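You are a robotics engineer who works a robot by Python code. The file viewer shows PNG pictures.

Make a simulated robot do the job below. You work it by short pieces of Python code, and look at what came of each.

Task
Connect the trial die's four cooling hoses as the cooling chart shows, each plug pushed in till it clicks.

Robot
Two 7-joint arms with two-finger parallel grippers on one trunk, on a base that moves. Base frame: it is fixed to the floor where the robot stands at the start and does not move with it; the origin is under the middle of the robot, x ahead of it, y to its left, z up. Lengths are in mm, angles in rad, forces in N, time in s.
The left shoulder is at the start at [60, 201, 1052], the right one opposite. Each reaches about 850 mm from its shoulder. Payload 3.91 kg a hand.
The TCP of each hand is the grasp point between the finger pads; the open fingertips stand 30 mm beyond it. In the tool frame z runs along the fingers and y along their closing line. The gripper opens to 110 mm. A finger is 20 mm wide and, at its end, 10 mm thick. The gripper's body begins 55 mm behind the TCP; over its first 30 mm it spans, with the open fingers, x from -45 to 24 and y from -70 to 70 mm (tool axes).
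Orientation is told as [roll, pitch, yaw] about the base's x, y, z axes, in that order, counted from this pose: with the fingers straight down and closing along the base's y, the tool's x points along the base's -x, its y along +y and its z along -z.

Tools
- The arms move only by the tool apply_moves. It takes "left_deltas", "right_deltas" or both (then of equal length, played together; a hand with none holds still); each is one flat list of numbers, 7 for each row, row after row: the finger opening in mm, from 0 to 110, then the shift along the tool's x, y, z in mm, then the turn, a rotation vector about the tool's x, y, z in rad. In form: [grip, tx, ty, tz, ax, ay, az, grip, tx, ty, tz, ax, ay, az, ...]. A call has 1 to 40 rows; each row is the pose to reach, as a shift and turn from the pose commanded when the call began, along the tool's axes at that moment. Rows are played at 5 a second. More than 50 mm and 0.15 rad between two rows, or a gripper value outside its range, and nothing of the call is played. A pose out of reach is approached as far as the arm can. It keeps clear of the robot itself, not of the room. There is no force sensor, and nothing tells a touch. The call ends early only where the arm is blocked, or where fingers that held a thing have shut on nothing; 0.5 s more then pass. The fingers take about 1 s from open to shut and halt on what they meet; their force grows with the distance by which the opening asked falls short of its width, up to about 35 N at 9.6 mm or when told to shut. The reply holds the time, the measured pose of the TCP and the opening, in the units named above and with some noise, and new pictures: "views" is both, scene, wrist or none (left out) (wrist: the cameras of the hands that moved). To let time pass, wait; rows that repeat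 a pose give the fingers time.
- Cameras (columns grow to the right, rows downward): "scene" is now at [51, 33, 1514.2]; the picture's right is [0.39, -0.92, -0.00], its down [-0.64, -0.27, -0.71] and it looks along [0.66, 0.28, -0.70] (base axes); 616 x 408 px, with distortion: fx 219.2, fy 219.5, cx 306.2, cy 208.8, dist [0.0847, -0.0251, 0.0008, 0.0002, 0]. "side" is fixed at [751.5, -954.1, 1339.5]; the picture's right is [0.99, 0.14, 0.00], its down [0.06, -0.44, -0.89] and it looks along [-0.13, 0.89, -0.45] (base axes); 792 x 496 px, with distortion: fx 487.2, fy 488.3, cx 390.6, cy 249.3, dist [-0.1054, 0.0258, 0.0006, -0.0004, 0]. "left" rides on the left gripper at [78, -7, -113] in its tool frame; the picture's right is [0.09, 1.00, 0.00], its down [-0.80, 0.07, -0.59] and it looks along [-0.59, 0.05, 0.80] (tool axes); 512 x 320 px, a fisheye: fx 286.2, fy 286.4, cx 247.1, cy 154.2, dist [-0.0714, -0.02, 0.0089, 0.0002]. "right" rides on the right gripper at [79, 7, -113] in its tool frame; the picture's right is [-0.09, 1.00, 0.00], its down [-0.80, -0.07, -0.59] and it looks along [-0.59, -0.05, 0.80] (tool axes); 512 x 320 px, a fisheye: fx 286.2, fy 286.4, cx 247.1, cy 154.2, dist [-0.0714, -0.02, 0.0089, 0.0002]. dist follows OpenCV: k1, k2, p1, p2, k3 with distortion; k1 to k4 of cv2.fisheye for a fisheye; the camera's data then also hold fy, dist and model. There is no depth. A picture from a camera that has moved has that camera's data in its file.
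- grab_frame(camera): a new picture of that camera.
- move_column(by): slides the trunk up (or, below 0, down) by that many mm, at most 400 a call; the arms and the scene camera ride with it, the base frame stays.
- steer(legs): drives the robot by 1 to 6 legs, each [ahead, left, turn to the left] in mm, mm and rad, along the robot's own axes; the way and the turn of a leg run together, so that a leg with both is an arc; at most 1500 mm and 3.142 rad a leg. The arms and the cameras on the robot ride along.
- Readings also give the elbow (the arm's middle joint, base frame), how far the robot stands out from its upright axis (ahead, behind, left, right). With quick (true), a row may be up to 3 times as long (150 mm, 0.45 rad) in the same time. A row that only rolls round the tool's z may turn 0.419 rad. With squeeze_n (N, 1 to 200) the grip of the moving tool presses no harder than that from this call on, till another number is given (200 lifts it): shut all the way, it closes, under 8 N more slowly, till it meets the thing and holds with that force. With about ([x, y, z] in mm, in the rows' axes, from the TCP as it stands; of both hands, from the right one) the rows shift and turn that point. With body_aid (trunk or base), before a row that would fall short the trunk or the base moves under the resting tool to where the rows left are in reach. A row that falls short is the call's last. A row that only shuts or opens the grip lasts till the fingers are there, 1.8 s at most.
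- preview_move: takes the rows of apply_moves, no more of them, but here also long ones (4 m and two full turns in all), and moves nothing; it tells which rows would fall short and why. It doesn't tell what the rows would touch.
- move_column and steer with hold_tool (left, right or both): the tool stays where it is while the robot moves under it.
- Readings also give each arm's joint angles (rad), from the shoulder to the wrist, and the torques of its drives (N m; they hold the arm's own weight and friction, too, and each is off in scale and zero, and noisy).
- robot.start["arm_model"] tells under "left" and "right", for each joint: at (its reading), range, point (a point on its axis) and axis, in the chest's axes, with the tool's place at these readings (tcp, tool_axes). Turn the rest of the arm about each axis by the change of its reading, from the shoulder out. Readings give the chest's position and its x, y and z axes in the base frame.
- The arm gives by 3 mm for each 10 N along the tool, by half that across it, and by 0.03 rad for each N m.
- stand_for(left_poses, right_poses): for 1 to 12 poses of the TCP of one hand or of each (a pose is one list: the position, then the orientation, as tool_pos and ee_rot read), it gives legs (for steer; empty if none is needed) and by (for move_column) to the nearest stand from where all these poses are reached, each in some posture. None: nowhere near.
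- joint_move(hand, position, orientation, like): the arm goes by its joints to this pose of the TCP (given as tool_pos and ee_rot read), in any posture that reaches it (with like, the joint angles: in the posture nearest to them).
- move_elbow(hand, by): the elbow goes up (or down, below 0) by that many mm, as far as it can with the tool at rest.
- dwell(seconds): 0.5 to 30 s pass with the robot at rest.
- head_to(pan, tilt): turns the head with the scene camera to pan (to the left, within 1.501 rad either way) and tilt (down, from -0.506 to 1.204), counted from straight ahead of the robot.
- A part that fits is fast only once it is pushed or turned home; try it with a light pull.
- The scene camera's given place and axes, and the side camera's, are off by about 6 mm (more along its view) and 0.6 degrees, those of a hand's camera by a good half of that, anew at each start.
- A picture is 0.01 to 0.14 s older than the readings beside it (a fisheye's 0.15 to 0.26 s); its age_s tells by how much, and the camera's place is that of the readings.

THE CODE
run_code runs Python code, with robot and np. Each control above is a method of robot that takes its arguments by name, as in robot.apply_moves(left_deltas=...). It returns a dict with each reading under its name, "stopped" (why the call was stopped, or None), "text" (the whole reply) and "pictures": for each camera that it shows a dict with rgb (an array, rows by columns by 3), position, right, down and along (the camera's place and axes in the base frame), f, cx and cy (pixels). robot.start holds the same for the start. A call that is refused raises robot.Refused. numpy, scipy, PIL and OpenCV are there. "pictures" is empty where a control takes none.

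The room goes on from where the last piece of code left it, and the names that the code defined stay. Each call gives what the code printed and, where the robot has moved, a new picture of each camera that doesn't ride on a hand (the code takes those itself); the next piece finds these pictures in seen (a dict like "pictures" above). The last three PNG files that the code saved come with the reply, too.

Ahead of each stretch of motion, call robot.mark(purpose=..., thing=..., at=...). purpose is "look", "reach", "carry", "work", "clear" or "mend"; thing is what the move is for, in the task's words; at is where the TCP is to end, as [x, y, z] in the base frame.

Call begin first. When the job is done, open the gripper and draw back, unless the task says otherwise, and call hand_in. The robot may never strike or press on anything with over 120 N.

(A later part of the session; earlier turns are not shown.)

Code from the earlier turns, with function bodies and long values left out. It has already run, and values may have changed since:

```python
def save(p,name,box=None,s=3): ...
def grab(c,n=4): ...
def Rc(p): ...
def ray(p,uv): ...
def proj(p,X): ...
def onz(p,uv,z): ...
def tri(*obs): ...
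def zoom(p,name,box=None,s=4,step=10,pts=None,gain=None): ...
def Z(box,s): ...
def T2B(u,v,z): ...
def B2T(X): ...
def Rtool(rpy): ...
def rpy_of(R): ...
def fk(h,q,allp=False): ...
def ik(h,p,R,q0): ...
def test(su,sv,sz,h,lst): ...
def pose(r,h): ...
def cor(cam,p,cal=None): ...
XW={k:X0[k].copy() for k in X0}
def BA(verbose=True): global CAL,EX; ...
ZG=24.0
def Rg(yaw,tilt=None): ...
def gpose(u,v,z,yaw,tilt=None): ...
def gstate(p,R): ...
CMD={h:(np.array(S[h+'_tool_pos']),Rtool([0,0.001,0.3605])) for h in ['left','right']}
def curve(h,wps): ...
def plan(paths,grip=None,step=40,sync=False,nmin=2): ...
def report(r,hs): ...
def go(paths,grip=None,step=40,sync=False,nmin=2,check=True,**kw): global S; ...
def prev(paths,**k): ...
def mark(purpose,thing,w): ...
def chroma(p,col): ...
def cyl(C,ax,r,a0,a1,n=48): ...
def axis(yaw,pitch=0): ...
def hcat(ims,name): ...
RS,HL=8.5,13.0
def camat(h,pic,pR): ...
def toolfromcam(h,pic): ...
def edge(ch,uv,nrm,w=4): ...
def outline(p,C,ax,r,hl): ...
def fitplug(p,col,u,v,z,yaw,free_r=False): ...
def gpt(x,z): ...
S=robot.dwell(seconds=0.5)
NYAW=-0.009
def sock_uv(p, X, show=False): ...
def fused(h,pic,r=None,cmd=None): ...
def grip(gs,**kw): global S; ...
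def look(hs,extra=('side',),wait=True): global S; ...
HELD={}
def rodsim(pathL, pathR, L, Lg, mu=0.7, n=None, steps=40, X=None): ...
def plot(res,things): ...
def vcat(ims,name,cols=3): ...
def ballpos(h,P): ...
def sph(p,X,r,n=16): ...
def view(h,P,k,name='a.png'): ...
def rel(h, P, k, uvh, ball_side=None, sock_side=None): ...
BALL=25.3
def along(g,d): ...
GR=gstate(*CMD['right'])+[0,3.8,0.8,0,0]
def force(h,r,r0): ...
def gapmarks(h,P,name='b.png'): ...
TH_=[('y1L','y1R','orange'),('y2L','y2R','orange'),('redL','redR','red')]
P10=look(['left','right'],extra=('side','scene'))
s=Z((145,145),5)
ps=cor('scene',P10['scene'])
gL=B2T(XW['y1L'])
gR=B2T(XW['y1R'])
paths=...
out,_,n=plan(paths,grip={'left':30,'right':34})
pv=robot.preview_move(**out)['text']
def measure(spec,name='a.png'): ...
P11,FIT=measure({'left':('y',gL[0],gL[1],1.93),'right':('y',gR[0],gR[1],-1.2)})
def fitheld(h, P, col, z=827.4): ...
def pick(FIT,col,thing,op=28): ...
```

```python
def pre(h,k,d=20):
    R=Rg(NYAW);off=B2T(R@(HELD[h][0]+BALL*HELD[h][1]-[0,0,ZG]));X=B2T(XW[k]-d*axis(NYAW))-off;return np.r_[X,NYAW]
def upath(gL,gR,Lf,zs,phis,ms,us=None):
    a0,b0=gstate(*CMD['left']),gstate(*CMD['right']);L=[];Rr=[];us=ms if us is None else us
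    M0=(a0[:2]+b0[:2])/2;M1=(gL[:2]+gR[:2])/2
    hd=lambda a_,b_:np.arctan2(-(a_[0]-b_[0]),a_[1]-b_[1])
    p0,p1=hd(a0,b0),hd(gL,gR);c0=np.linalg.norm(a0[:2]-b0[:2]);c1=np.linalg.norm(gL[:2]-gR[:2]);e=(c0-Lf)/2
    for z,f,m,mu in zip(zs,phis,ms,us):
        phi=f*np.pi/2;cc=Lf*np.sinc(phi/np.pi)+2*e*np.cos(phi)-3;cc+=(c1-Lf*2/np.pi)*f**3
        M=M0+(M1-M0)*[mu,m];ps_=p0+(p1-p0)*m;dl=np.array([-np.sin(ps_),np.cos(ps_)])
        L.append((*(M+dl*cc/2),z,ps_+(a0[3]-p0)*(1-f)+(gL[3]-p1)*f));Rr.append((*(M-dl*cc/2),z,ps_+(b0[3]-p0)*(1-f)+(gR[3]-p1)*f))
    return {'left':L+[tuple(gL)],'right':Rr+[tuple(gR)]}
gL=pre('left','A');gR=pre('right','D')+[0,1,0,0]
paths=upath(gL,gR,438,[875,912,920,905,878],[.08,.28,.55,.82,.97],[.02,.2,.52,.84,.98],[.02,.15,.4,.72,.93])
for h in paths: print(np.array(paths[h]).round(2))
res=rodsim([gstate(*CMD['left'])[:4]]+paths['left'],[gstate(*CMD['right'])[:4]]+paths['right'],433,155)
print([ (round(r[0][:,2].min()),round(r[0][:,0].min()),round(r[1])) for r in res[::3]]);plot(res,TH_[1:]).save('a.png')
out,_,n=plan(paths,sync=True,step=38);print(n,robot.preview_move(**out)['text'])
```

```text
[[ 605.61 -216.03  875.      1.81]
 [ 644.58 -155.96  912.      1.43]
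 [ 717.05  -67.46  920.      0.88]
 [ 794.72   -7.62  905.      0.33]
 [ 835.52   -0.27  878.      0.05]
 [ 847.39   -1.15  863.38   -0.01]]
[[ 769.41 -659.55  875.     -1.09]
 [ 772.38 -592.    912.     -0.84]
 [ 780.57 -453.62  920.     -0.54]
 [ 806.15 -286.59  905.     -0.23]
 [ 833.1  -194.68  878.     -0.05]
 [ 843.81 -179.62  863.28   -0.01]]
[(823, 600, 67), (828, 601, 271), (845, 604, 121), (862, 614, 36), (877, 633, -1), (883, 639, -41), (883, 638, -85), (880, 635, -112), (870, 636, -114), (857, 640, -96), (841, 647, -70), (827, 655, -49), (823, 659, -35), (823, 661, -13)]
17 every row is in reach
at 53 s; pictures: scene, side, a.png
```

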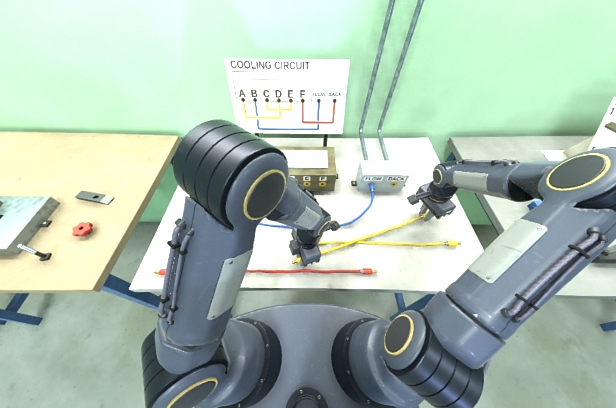

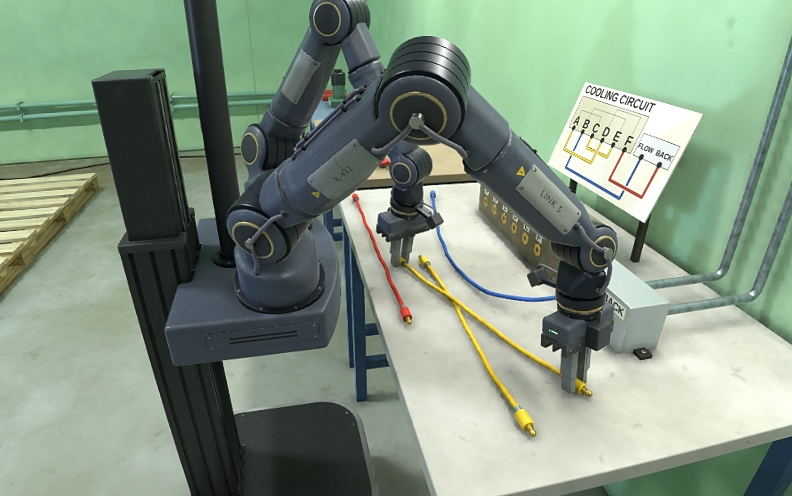

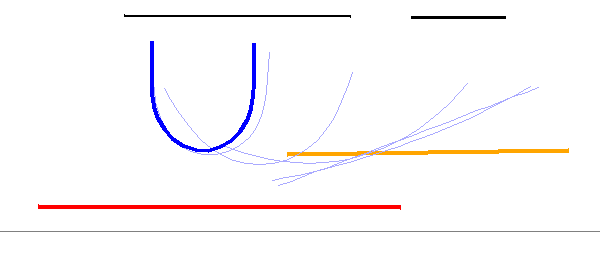

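```python
mark('carry','yellow hose to A and D',gL)
go(paths,sync=True,step=38)
P13=look(['left','right'],extra=('side','scene'));R0_=S
zhL,zsL=view('left',P13,'A','a.png');zhR,zsR=view('right',P13,'D','b.png')
ims=[]
for h,ks in [('left','AB'),('right','CDE')]:
    for k in ks:
        uv,d,I=sock_uv(cor(h,P13[h]),XW[k]);print(h,k,uv,np.round(d,2));ims.append(I)
hcat(ims,'c.png')
```

```text
rows 17
t 57.6 stopped None
left meas [848.249  -1.136 863.766  -0.005   0.149] roll -0.003 cmd [847.394  -1.146 863.38   -0.009   0.15 ] gap 16.7 
  q [0.024, 0.757, -0.021, 1.496, -0.471, 0.773, 0.248] tq [-6.94, -16.84, 2.34, -3.45, -0.16, -0.26, 0.05]
right meas [ 845.052 -178.183  865.366   -0.012    0.149] roll 0.005 cmd [ 843.809 -179.622  863.278   -0.009    0.15 ] gap 16.4 
  q [-0.236, 1.154, 0.501, 1.196, -0.965, 1.115, 1.019] tq [-6.13, -18.21, 4.78, -4.28, -0.05, -0.11, 0.02]
chest [346.9, -122.4, 1051.8]
t 58.3 stopped None
left meas [848.143  -1.007 863.559  -0.005   0.147] roll -0.003 cmd [847.394  -1.146 863.38   -0.009   0.15 ] gap 16.7 
  q [0.024, 0.757, -0.021, 1.496, -0.471, 0.773, 0.248] tq [-6.58, -17.36, 2.69, -3.6, -0.05, -0.19, 0.01]
right meas [ 844.946 -178.054  865.259   -0.012    0.147] roll 0.005 cmd [ 843.809 -179.622  863.278   -0.009    0.15 ] gap 16.4 
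  q [-0.236, 1.154, 0.501, 1.196, -0.965, 1.115, 1.019] tq [-6.08, -18.13, 4.78, -4.37, -0.07, -0.11, -0.03]
chest [346.9, -122.4, 1051.8]
ball [874.767  -1.522 862.386] sock [894.346  -1.569 862.649] box (np.float64(447.0), np.float64(179.0), np.float64(499.0), np.float64(223.0))
ball [ 873.452 -178.752  863.9  ] sock [ 892.796 -181.063  862.649] box (np.float64(475.0), np.float64(205.0), np.float64(527.0), np.float64(249.0))
left A [245.278 179.022] [0.9  0.04]
left B [156.084 172.158] [1.03 0.14]
right C [336.386 170.218] [-0.12  0.26]
right D [250.103 176.742] [0.06 0.16]
right E [165.955 181.838] [0.37 0.42]
at 58 s; pictures: scene, side, a.png, b.png, c.png
```

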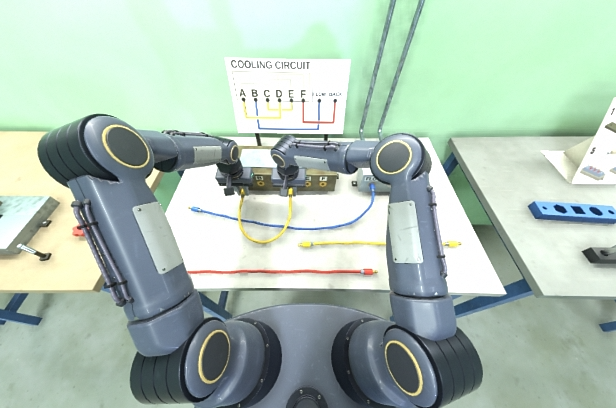

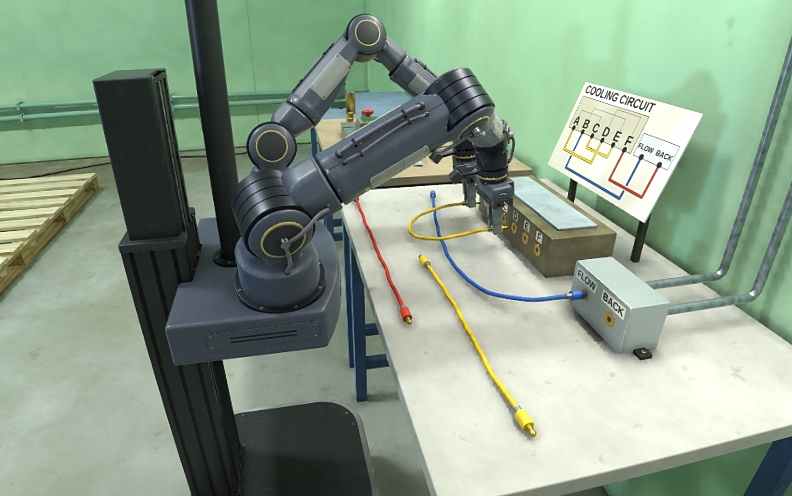

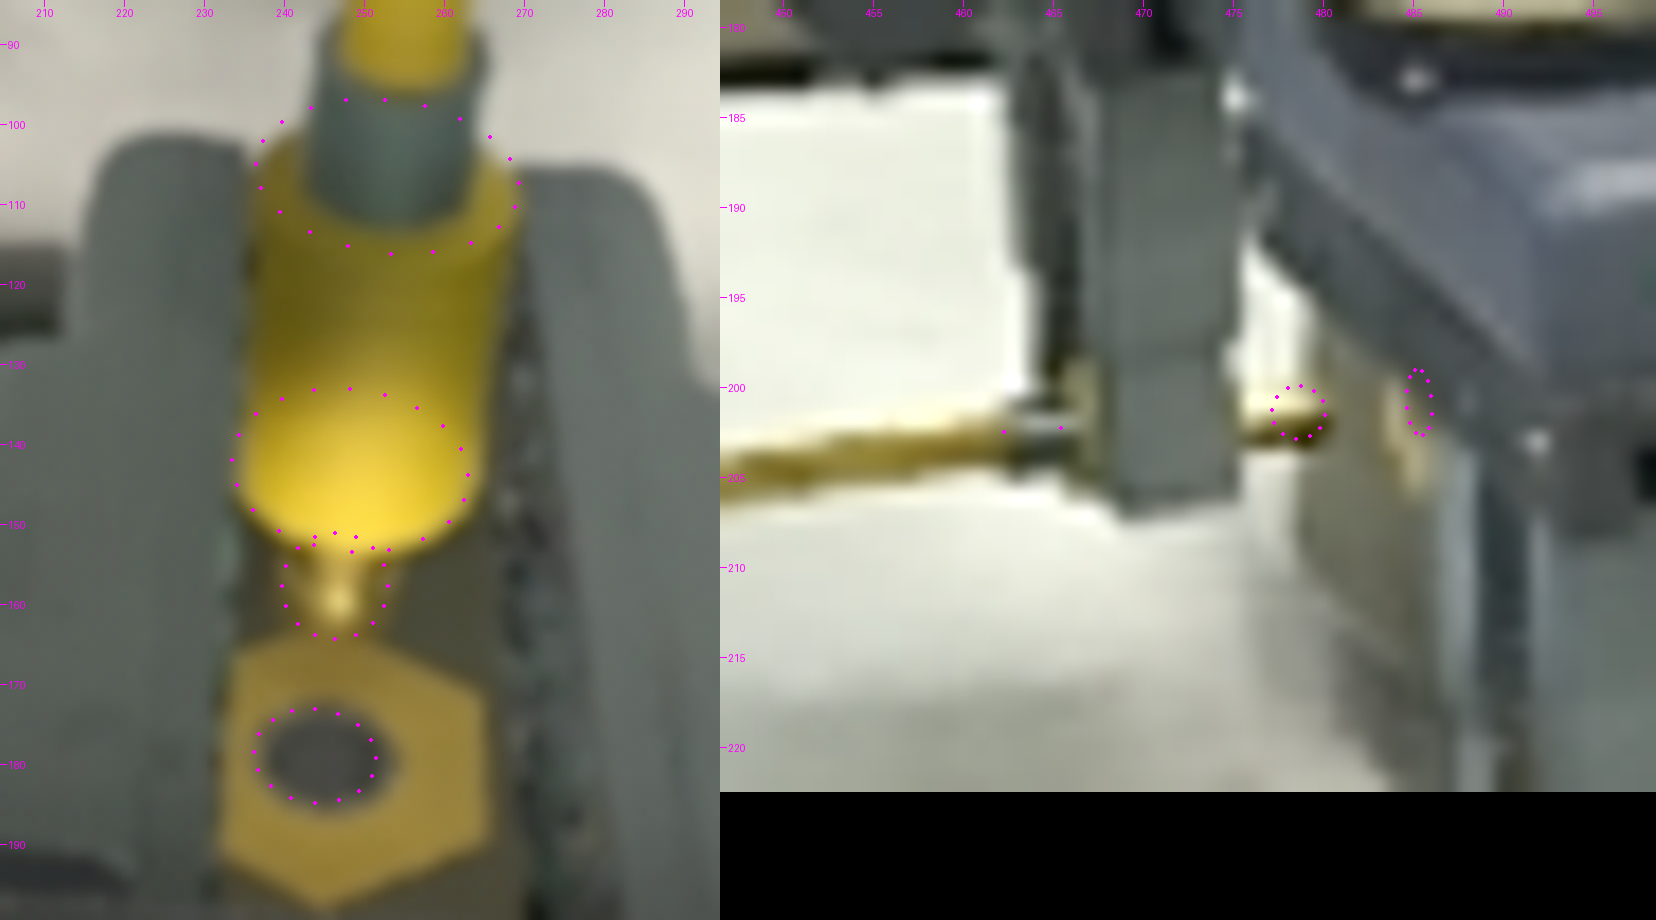

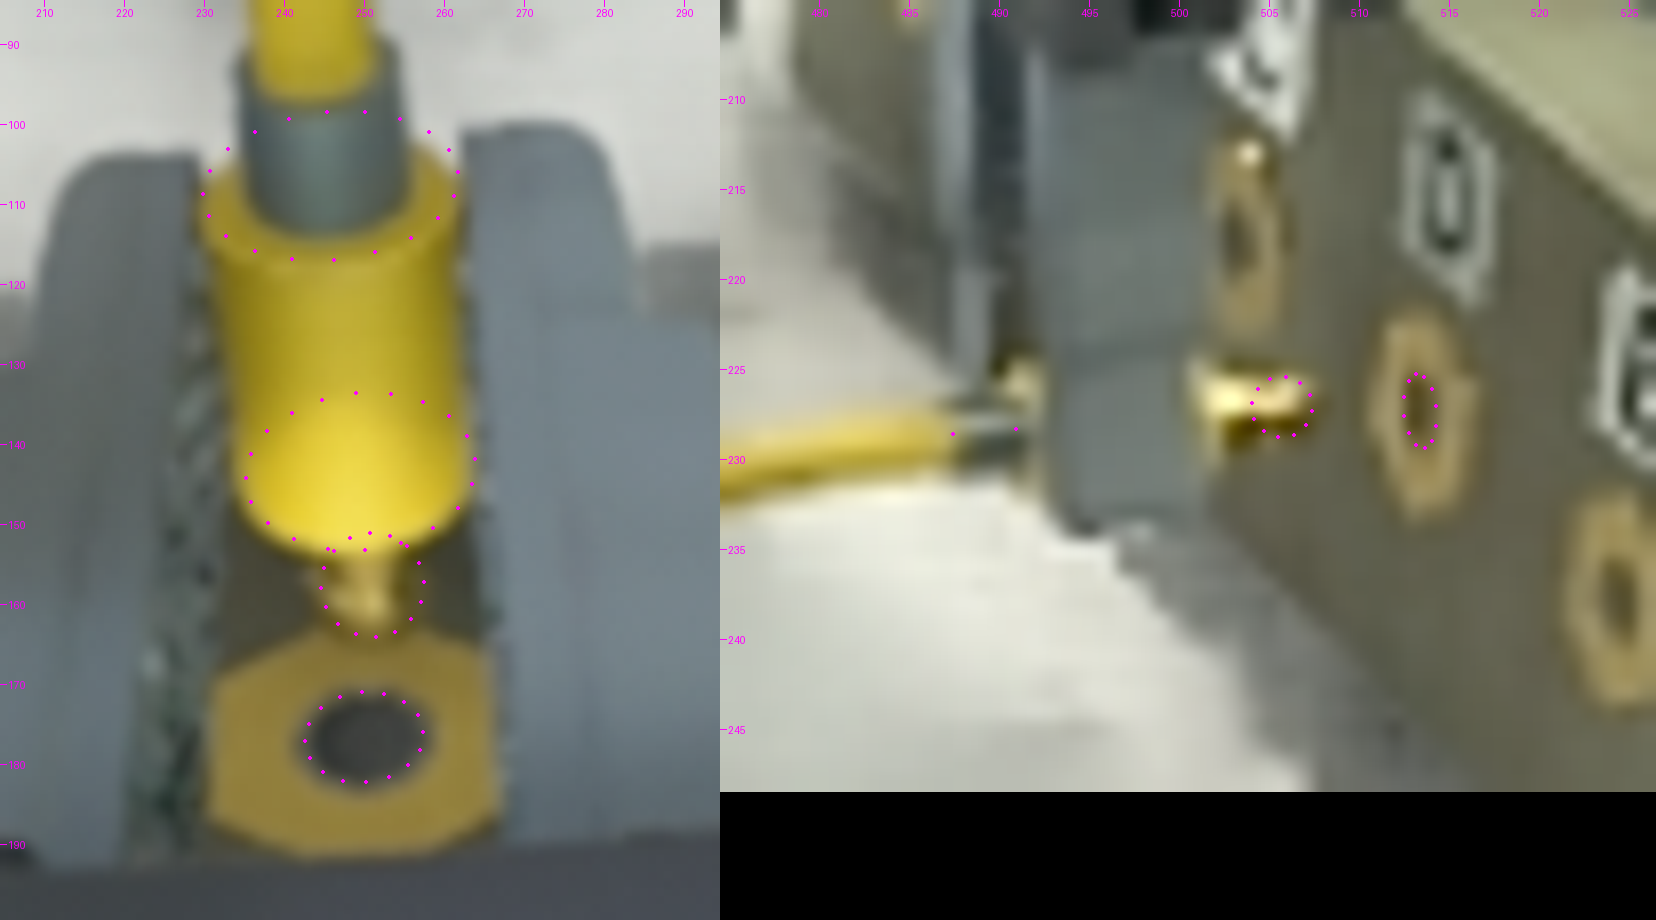

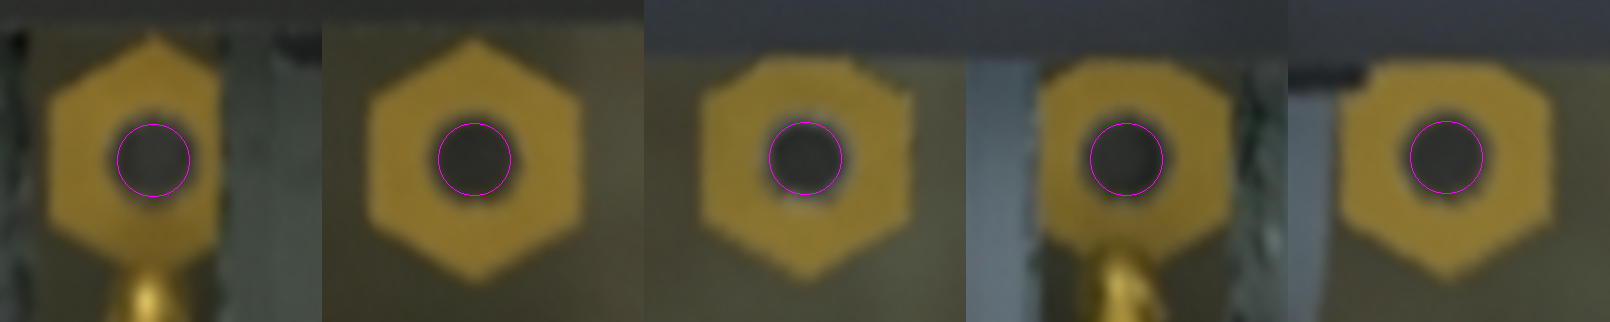

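```python
def gaps(P,hs,name='b.png'): hcat([gapmarks(h,P,None) for h in hs],name)
def enter(corr,thing):
    global G0,SEAT
    G0={h:gstate(*CMD[h])+[0,c_[1],c_[2],0,0] for h,c_ in corr.items()};SEAT={h:c_[0]+12.3 for h,c_ in corr.items()}
    paths={h:[along(G0[h],SEAT[h]-24),along(G0[h],SEAT[h]-8)] for h in corr}
    mark('work',thing,list(paths.values())[0][-1]);go(paths,step=7)
    F={h:force(h,S,R0_) for h in corr};print(F);return F
def press(hs,thing,over):
    paths={h:[np.array(along(G0[h],SEAT[h]+over))+[0,0,-.5,0,.025]] for h in hs}
    mark('work',thing,list(paths.values())[0][-1]);go(paths,step=5)
    P=look(hs);print({h:force(h,S,R0_) for h in hs});gaps(P,hs);return P
def tug(hs,thing,back=4.5):
    paths={h:[np.array(along(G0[h],SEAT[h]-back))+[0,0,-.4,0,-.008]] for h in hs}
    mark('work',thing+', light pull',list(paths.values())[0][-1]);go(paths,step=7)
    P=look(hs);print({h:force(h,S,R0_) for h in hs});gaps(P,hs,'c.png');return P
F=enter({'left':(19.6,1.0,.3),'right':(19.4,-1.8,-1.1)},'yellow hose plugs into A and D')
if all(f[0]<8 for f in F.values()): P14=press(['left','right'],'yellow hose plugs into A and D',14)
else: P14=look(['left','right']);gaps(P14,['left','right'])
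```

```text
rows 4
t 59.5 stopped None
left meas [869.431   0.568 864.945  -0.005   0.143] roll 0.0 cmd [871.293  -0.361 863.68   -0.009   0.15 ] gap 16.7 
  q [0.03, 0.812, -0.01, 1.388, -0.456, 0.831, 0.222] tq [-7.22, -16.98, 2.94, -5.07, -0.1, -1.17, -0.02]
right meas [ 865.942 -180.371  863.159   -0.008    0.147] roll -0.005 cmd [ 867.508 -181.635  862.178   -0.009    0.15 ] gap 16.4 
  q [-0.239, 1.201, 0.496, 1.086, -0.955, 1.152, 0.946] tq [-4.41, -17.56, 2.64, -5.26, -0.75, -0.31, 0.0]
chest [346.0, -123.0, 1052.0]
{'left': array([ 4.5, -0.6, -1.5]), 'right': array([ 3.8, -1.3, -3.4])}
rows 6
t 60.9 stopped None
left meas [880.27    0.072 864.459  -0.008   0.147] roll -0.004 cmd [893.292  -0.559 863.18   -0.009   0.175] gap 16.7 
  q [0.037, 0.85, -0.002, 1.318, -0.449, 0.86, 0.199] tq [-8.87, -21.26, 3.59, -11.17, -1.25, -5.15, 0.02]
right meas [ 876.007 -180.31   862.645   -0.003    0.143] roll -0.005 cmd [ 889.507 -181.833  861.678   -0.009    0.175] gap 16.9 
  q [-0.246, 1.241, 0.494, 0.995, -0.941, 1.183, 0.888] tq [-2.01, -22.97, 0.84, -11.98, -3.79, -3.54, -0.09]
chest [341.6, -126.4, 1050.3]
t 61.4 stopped None
left meas [880.223   0.12  864.452  -0.008   0.145] roll -0.002 cmd [893.292  -0.559 863.18   -0.009   0.175] gap 16.7 
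  q [0.037, 0.85, -0.002, 1.318, -0.447, 0.86, 0.199] tq [-8.91, -21.24, 3.72, -11.44, -1.3, -5.28, 0.02]
right meas [ 876.088 -180.251  862.538   -0.003    0.141] roll -0.005 cmd [ 889.507 -181.833  861.678   -0.009    0.175] gap 16.7 
  q [-0.246, 1.241, 0.494, 0.995, -0.941, 1.183, 0.888] tq [-1.5, -23.35, 0.66, -12.07, -3.91, -3.64, -0.13]
chest [341.8, -126.3, 1050.3]
{'left': array([23.1,  1.1, -1.1]), 'right': array([24.5,  0.2, -3.4])}
hex tip rows for gap 0,2,4,6,8 [162.1 164.6 167.  169.4 171.8]
hex tip rows for gap 0,2,4,6,8 [161.5 164.  166.4 168.8 171.1]
at 61 s; pictures: scene, side, b.png
```

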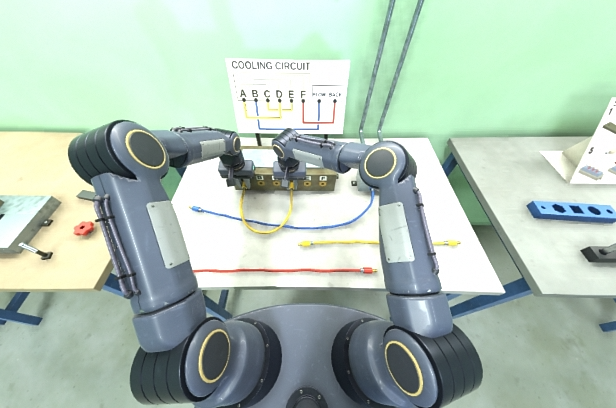

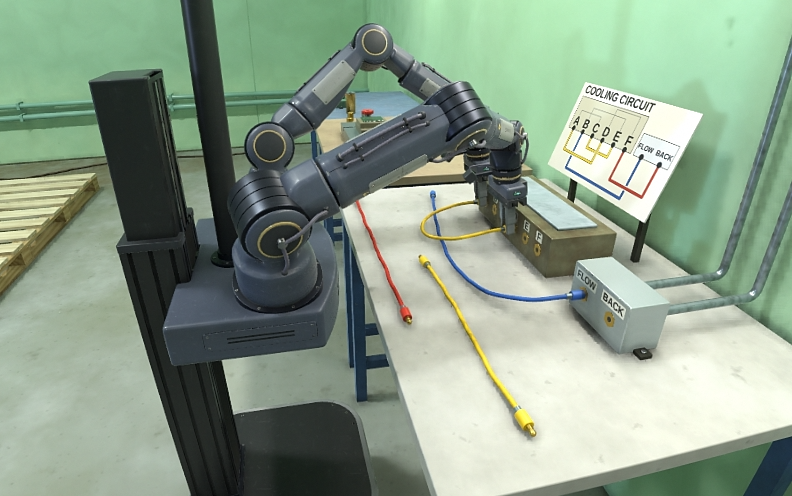

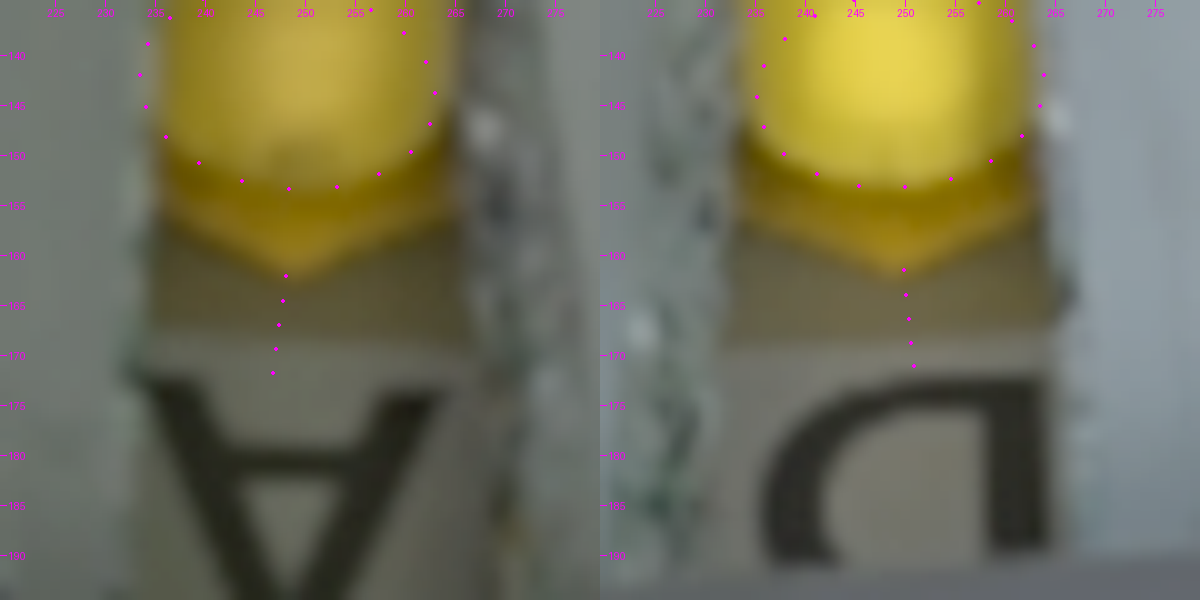

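```python
P15=tug(['left','right'],'yellow hose plugs in A and D',5.5)
```

```text
rows 4
t 62.4 stopped None
left meas [880.192   0.198 864.195  -0.009   0.157] roll 0.001 cmd [873.793  -0.384 863.28   -0.009   0.142] gap 16.7 
  q [0.028, 0.819, -0.012, 1.37, -0.456, 0.824, 0.216] tq [-5.81, -16.93, 2.29, -0.12, 0.68, 2.02, -0.02]
right meas [ 875.988 -180.393  862.277   -0.005    0.152] roll 0.006 cmd [ 870.007 -181.657  861.778   -0.009    0.142] gap 16.7 
  q [-0.239, 1.204, 0.489, 1.063, -0.946, 1.143, 0.923] tq [-4.2, -16.75, 2.71, -0.67, 1.01, 2.29, 0.18]
chest [348.6, -121.4, 1050.8]
t 62.9 stopped None
left meas [878.26    0.08  865.495  -0.008   0.157] roll -0.003 cmd [873.793  -0.384 863.28   -0.009   0.142] gap 16.7 
  q [0.028, 0.813, -0.01, 1.377, -0.456, 0.82, 0.216] tq [-6.27, -17.46, 2.13, 0.11, 0.66, 2.3, 0.01]
right meas [ 875.837 -180.845  862.781   -0.007    0.153] roll 0.007 cmd [ 870.007 -181.657  861.778   -0.009    0.142] gap 16.7 
  q [-0.237, 1.201, 0.489, 1.072, -0.948, 1.138, 0.929] tq [-5.37, -17.46, 3.13, -0.38, 1.15, 2.47, 0.18]
chest [348.6, -121.4, 1050.8]
{'left': array([-12.1,  -0.8,   3.6]), 'right': array([-11.4,  -5.8,   0.3])}
hex tip rows for gap 0,2,4,6,8 [162.1 164.6 167.  169.5 171.8]
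hex tip rows for gap 0,2,4,6,8 [161.5 164.  166.4 168.8 171.1]
at 63 s; pictures: scene, side, c.png
```

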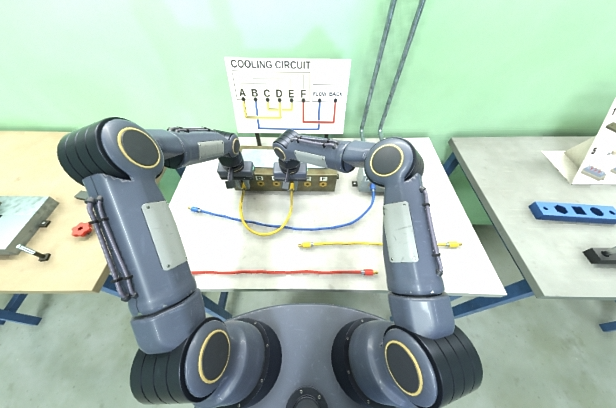

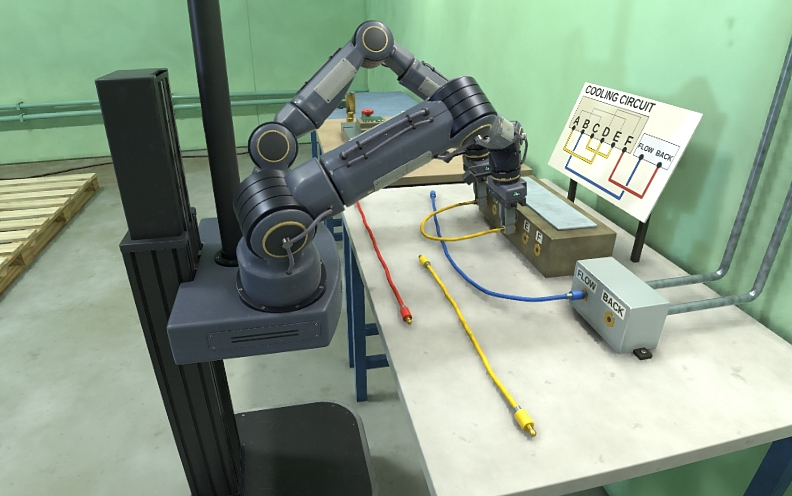

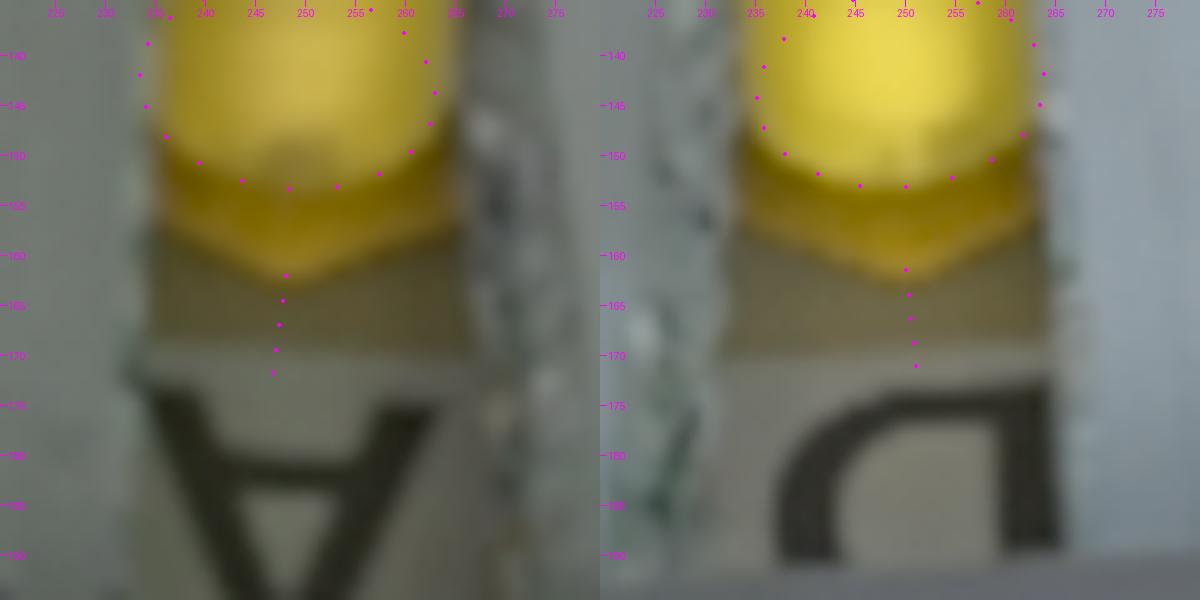

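```python
Pn=grab('scene',3);ps=cor('scene',Pn)
def blob(p,col,X,r=6):
    u=proj(p,X);ch=chroma(p,col);return u
zoom(Pn,'b.png',(280,225,470,262),9,10,gain=1.4,pts=proj(ps,np.array([XW['y2L'],XW['y2R']])))
def release(hs,thing,op=36):
    mark('clear',thing,gstate(*CMD[hs[0]]));grip({h:op for h in hs})
def up(h): 
    g=gstate(*CMD[h]);return (g[0]-12,g[1],g[2]+42,g[3])
release(['left','right'],'yellow hose in A and D')
gL=B2T(XW['y2L']);gR=B2T(XW['y2R'])+[-3,0,0]
paths={'left':[up('left'),(770,-90,925,.75),(665,-222,895,1.6),gpt([gL[0],gL[1],1.68],868)],
       'right':[up('right'),(790,-400,930,-.6),(675,-690,898,-1.46),gpt([gR[0],gR[1],-1.55],868)]}
out,_,n=plan(paths);pv=robot.preview_move(**out)['text'];print(pv)
assert 'every row is in reach' in pv
mark('reach','second yellow cooling hose plugs',paths['left'][-1])
go(paths)
P16,FIT=measure({'left':('y',gL[0],gL[1],1.68),'right':('y',gR[0],gR[1],-1.55)})
```

```text
t 63.9 stopped None
left meas [873.221   0.294 864.232  -0.007   0.139] roll -0.004 cmd [873.793  -0.384 863.28   -0.009   0.142] gap 35.5 
  q [0.031, 0.819, -0.009, 1.374, -0.45, 0.84, 0.211] tq [-6.82, -18.46, 2.51, -3.76, -0.07, -0.13, 0.01]
right meas [ 869.36  -181.588  861.838   -0.01     0.141] roll 0.0 cmd [ 870.007 -181.657  861.778   -0.009    0.142] gap 35.5 
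  q [-0.239, 1.204, 0.487, 1.068, -0.941, 1.154, 0.929] tq [-6.64, -18.82, 4.13, -4.43, -0.01, 0.03, -0.04]
chest [347.0, -123.7, 1052.0]
every row is in reach
rows 19
t 68.9 stopped None
left meas [ 653.405 -238.315  867.662    1.68     0.148] roll 0.001 cmd [ 653.526 -238.324  868.       1.68     0.15 ] gap 35.5 
  q [-0.906, 0.843, -0.353, 1.829, -0.175, 0.822, 2.443] tq [-4.03, -14.15, 0.38, -2.91, -0.16, 0.07, 0.0]
right meas [ 659.726 -716.223  868.263   -1.553    0.148] roll -0.006 cmd [ 658.005 -716.924  868.      -1.55     0.15 ] gap 35.5 
  q [0.684, 0.408, 0.117, 1.803, -0.689, 0.766, 1.438] tq [-3.41, -13.82, 2.18, -4.2, -0.11, 0.04, 0.03]
chest [345.1, -124.1, 1051.6]
t 69.4 stopped None
left meas [ 653.311 -238.28   867.762    1.68     0.148] roll 0.001 cmd [ 653.526 -238.324  868.       1.68     0.15 ] gap 35.5 
  q [-0.906, 0.843, -0.353, 1.829, -0.173, 0.822, 2.443] tq [-4.27, -13.68, 0.37, -3.02, -0.15, 0.07, 0.01]
right meas [ 659.691 -716.317  868.363   -1.553    0.148] roll -0.006 cmd [ 658.005 -716.924  868.      -1.55     0.15 ] gap 35.5 
  q [0.684, 0.408, 0.117, 1.803, -0.689, 0.766, 1.438] tq [-2.88, -13.23, 2.34, -4.21, -0.08, -0.04, -0.02]
chest [345.1, -124.2, 1051.6]
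left plug [ 652.561 -237.202    1.667    8.551] 0.15 in cmd terms [ 652.668 -237.162    1.667   -0.256]
right plug [ 658.919 -719.099   -1.533    8.63 ] 0.14 in cmd terms [ 658.113 -719.067   -1.532   -0.567]
at 69 s; pictures: scene, side, b.png, a.png
```

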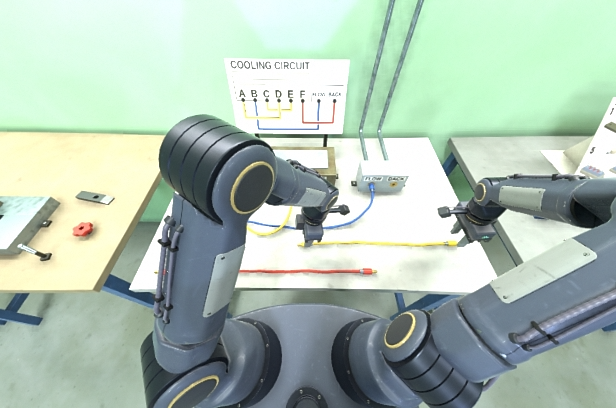

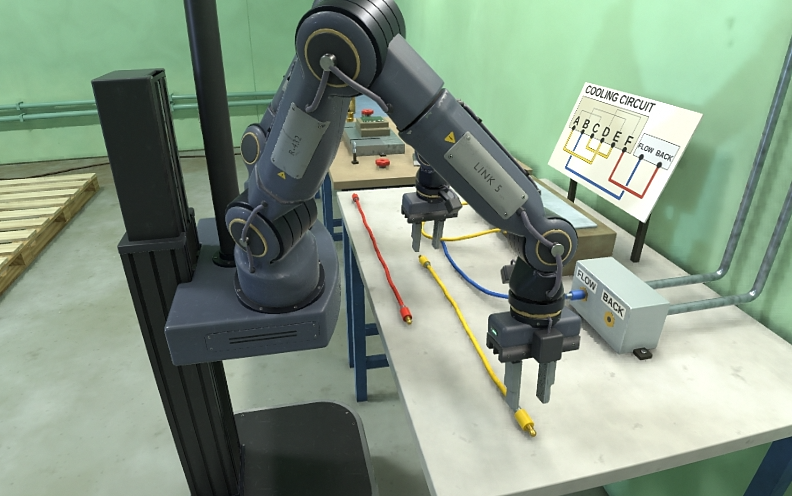

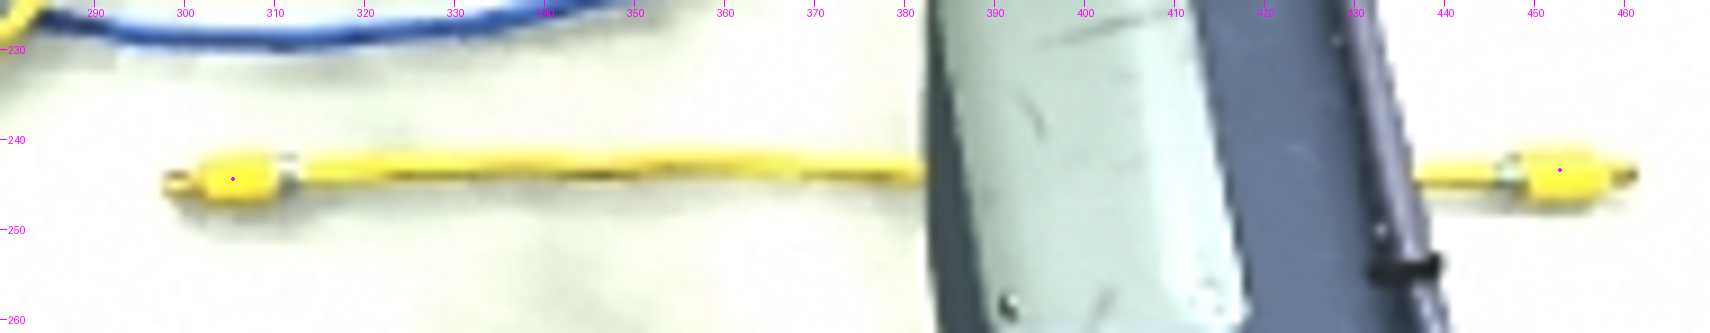

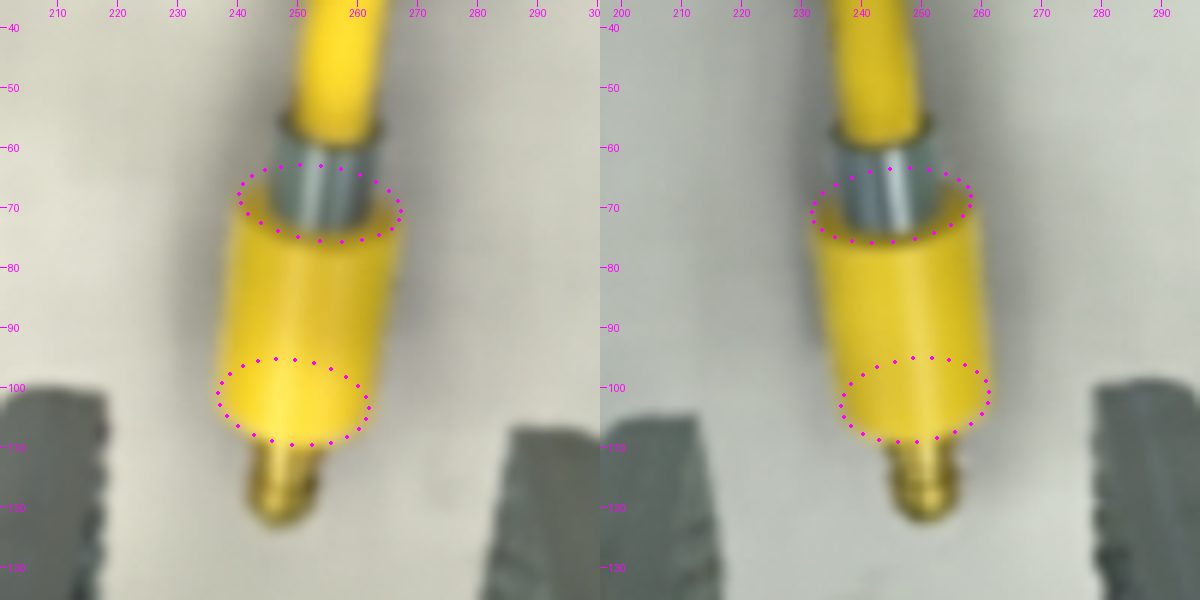

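```python
P17=pick(FIT,'y','second yellow cooling hose plugs',28)
gL=pre('left','C')+[0,.8,.3,0];gR=np.array([836,-303,866,NYAW])
paths=upath(gL,gR,438,[875,912,922,908,880],[.08,.28,.55,.82,.97],[.02,.2,.52,.84,.98],[.02,.17,.45,.78,.95])
for h in paths: print(np.array(paths[h]).round(2))
res=rodsim([gstate(*CMD['left'])[:4]]+paths['left'],[gstate(*CMD['right'])[:4]]+paths['right'],433,165)
print([ (round(r[0][:,2].min()),round(r[0][:,0].min()),round(r[1])) for r in res[::3]])
out,_,n=plan(paths,sync=True,step=38);print(n,robot.preview_move(**out)['text'])
```

```text
rows 3
t 70.4 stopped None
left meas [ 650.642 -239.189  827.67     1.672    0.15 ] roll 0.005 cmd [ 652.955 -240.148  828.444    1.667    0.15 ] gap 28.4 
  q [-0.885, 0.939, -0.346, 1.841, -0.168, 0.716, 2.445] tq [-4.07, -15.0, 0.31, -2.49, -0.12, -0.01, 0.01]
right meas [ 657.505 -715.626  826.977   -1.534    0.152] roll -0.001 cmd [ 657.996 -716.069  828.133   -1.532    0.15 ] gap 28.4 
  q [0.674, 0.49, 0.065, 1.831, -0.761, 0.649, 1.491] tq [-3.56, -13.47, 1.78, -3.47, -0.17, -0.12, 0.03]
chest [345.3, -124.2, 1051.7]
t 71.1 stopped None
left meas [ 651.052 -239.076  827.473    1.668    0.151] roll 0.003 cmd [ 652.955 -240.148  828.444    1.667    0.15 ] gap 16.3 
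  q [-0.883, 0.941, -0.346, 1.84, -0.168, 0.717, 2.442] tq [-4.48, -14.77, 0.23, -2.25, -0.16, 0.06, 0.01]
right meas [ 657.32  -715.508  826.87    -1.533    0.15 ] roll -0.001 cmd [ 657.996 -716.069  828.133   -1.532    0.15 ] gap 16.3 
  q [0.674, 0.49, 0.065, 1.831, -0.759, 0.649, 1.491] tq [-3.33, -13.9, 2.17, -3.82, -0.08, 0.0, -0.01]
chest [345.2, -124.2, 1051.6]
left held [ 651.955 -239.447  828.547    1.667    0.152] 2.5 (array([-2.29, -0.  , 25.51]), array([-0.989, -0.   ,  0.151]))
right held [ 657.179 -715.847  827.286   -1.532    0.151] 2.4 (array([-2.341,  0.   , 24.241]), array([-0.989,  0.   ,  0.15 ]))
[[ 656.98 -237.06  875.      1.54]
 [ 687.41 -198.16  912.      1.2 ]
 [ 743.15 -143.89  922.      0.75]
 [ 805.91 -113.57  908.      0.29]
 [ 836.54 -117.62  880.      0.04]
 [ 845.53 -120.    864.14   -0.01]]
[[ 661.38 -708.49  875.     -1.41]
 [ 686.54 -651.41  912.     -1.1 ]
 [ 734.56 -535.05  922.     -0.69]
 [ 794.09 -394.75  908.     -0.28]
 [ 826.46 -316.05  880.     -0.06]
 [ 836.   -303.    866.     -0.01]]
[(823, 653, -60), (828, 654, 132), (845, 648, -20), (862, 639, -90), (879, 632, -94), (886, 627, -100), (890, 625, -122), (888, 625, -136), (879, 631, -128), (868, 639, -108), (852, 645, -79), (837, 651, -55), (828, 655, -47), (823, 658, -42)]
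15 every row is in reach
at 71 s; pictures: scene, side, a.png
```

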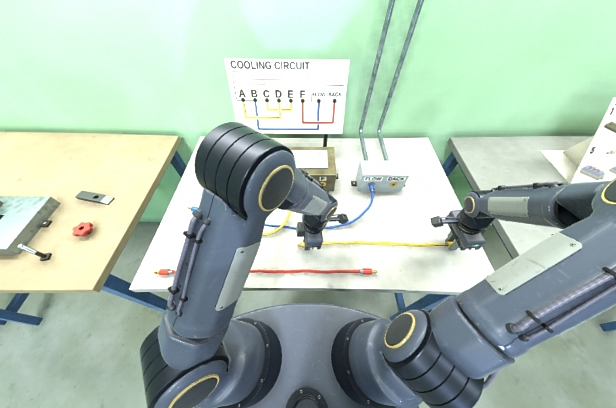

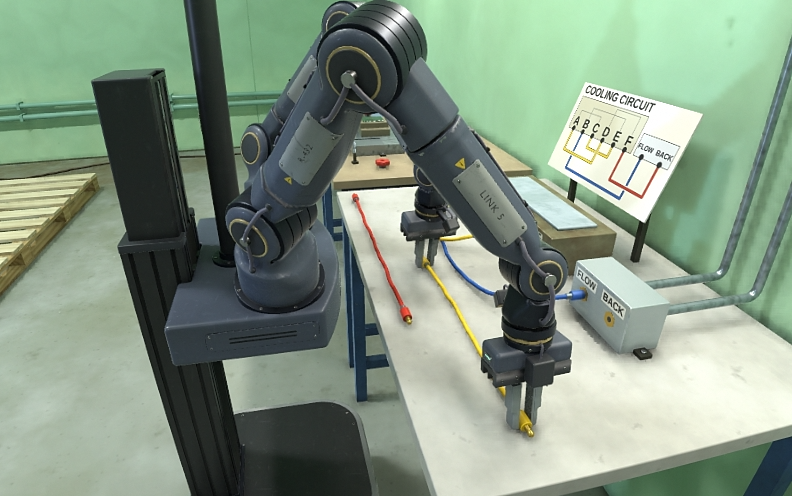

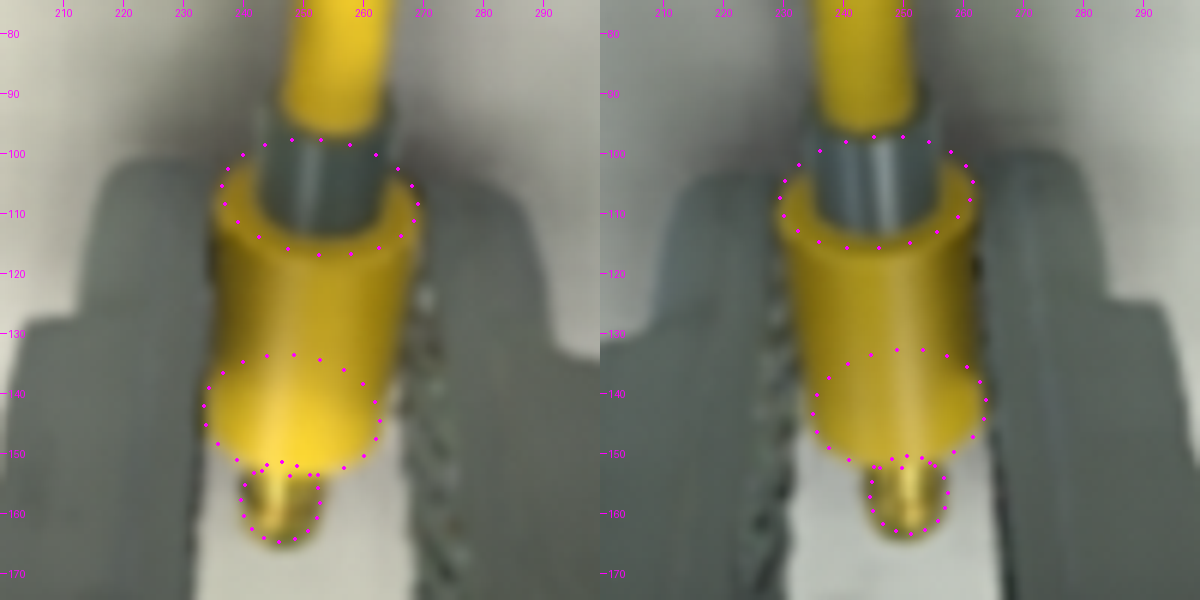

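```python
mark('carry','second yellow hose to C and E',gL)
go(paths,sync=True,step=38)
def aim(h,k,others,name='a.png',P=None):
    global R0_
    if P is None: P=look([h]);R0_=S
    view(h,P,k,name);ims=[]
    for kk in [k]+list(others):
        uv,d,I=sock_uv(cor(h,P[h]),XW[kk]);print(h,kk,uv,np.round(d,2));ims.append(I)
        if kk==k: v=rel(h,P,k,uv);v[1]-=NYAW*v[0]
    hcat(ims,'s_'+name);print('corr',v);return P,v
P18,v=aim('left','C',['B'])
```

```text
rows 15
t 74.7 stopped None
left meas [ 845.72  -120.759  864.262   -0.007    0.148] roll 0.001 cmd [ 845.526 -120.005  864.144   -0.009    0.15 ] gap 16.3 
  q [-0.194, 0.848, 0.003, 1.482, -0.534, 0.798, 0.534] tq [-6.77, -17.46, 2.62, -3.88, 0.01, -0.16, 0.04]
right meas [ 835.14  -303.761  868.356   -0.008    0.146] roll 0.006 cmd [ 836.    -303.     866.      -0.009    0.15 ] gap 16.3 
  q [0.007, 0.939, 0.478, 1.478, -0.958, 0.988, 0.904] tq [-5.54, -16.52, 4.75, -4.1, 0.02, -0.13, -0.04]
chest [345.9, -123.9, 1051.7]
t 75.4 stopped None
left meas [ 845.884 -120.603  864.162   -0.006    0.148] roll 0.001 cmd [ 845.526 -120.005  864.144   -0.009    0.15 ] gap 16.3 
  q [-0.194, 0.848, 0.003, 1.482, -0.534, 0.798, 0.536] tq [-6.84, -17.63, 2.74, -3.64, -0.05, -0.25, 0.01]
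chest [346.0, -123.9, 1051.7]
ball [ 873.583 -120.157  862.998] sock [ 893.313 -121.235  862.65 ] box (np.float64(465.0), np.float64(196.0), np.float64(517.0), np.float64(240.0))
left C [242.39  178.899] [0.11 0.37]
shift [-0.295 -0.125 -0.103] res [-0.  -0.1 -0.2 -0.1 -0.1] ball->bore [20.025 -0.952 -0.245]
left B [328.59  184.138] [-0.04  0.82]
corr [20.025 -0.772 -0.245]
at 75 s; pictures: scene, side, a.png, s_a.png
```

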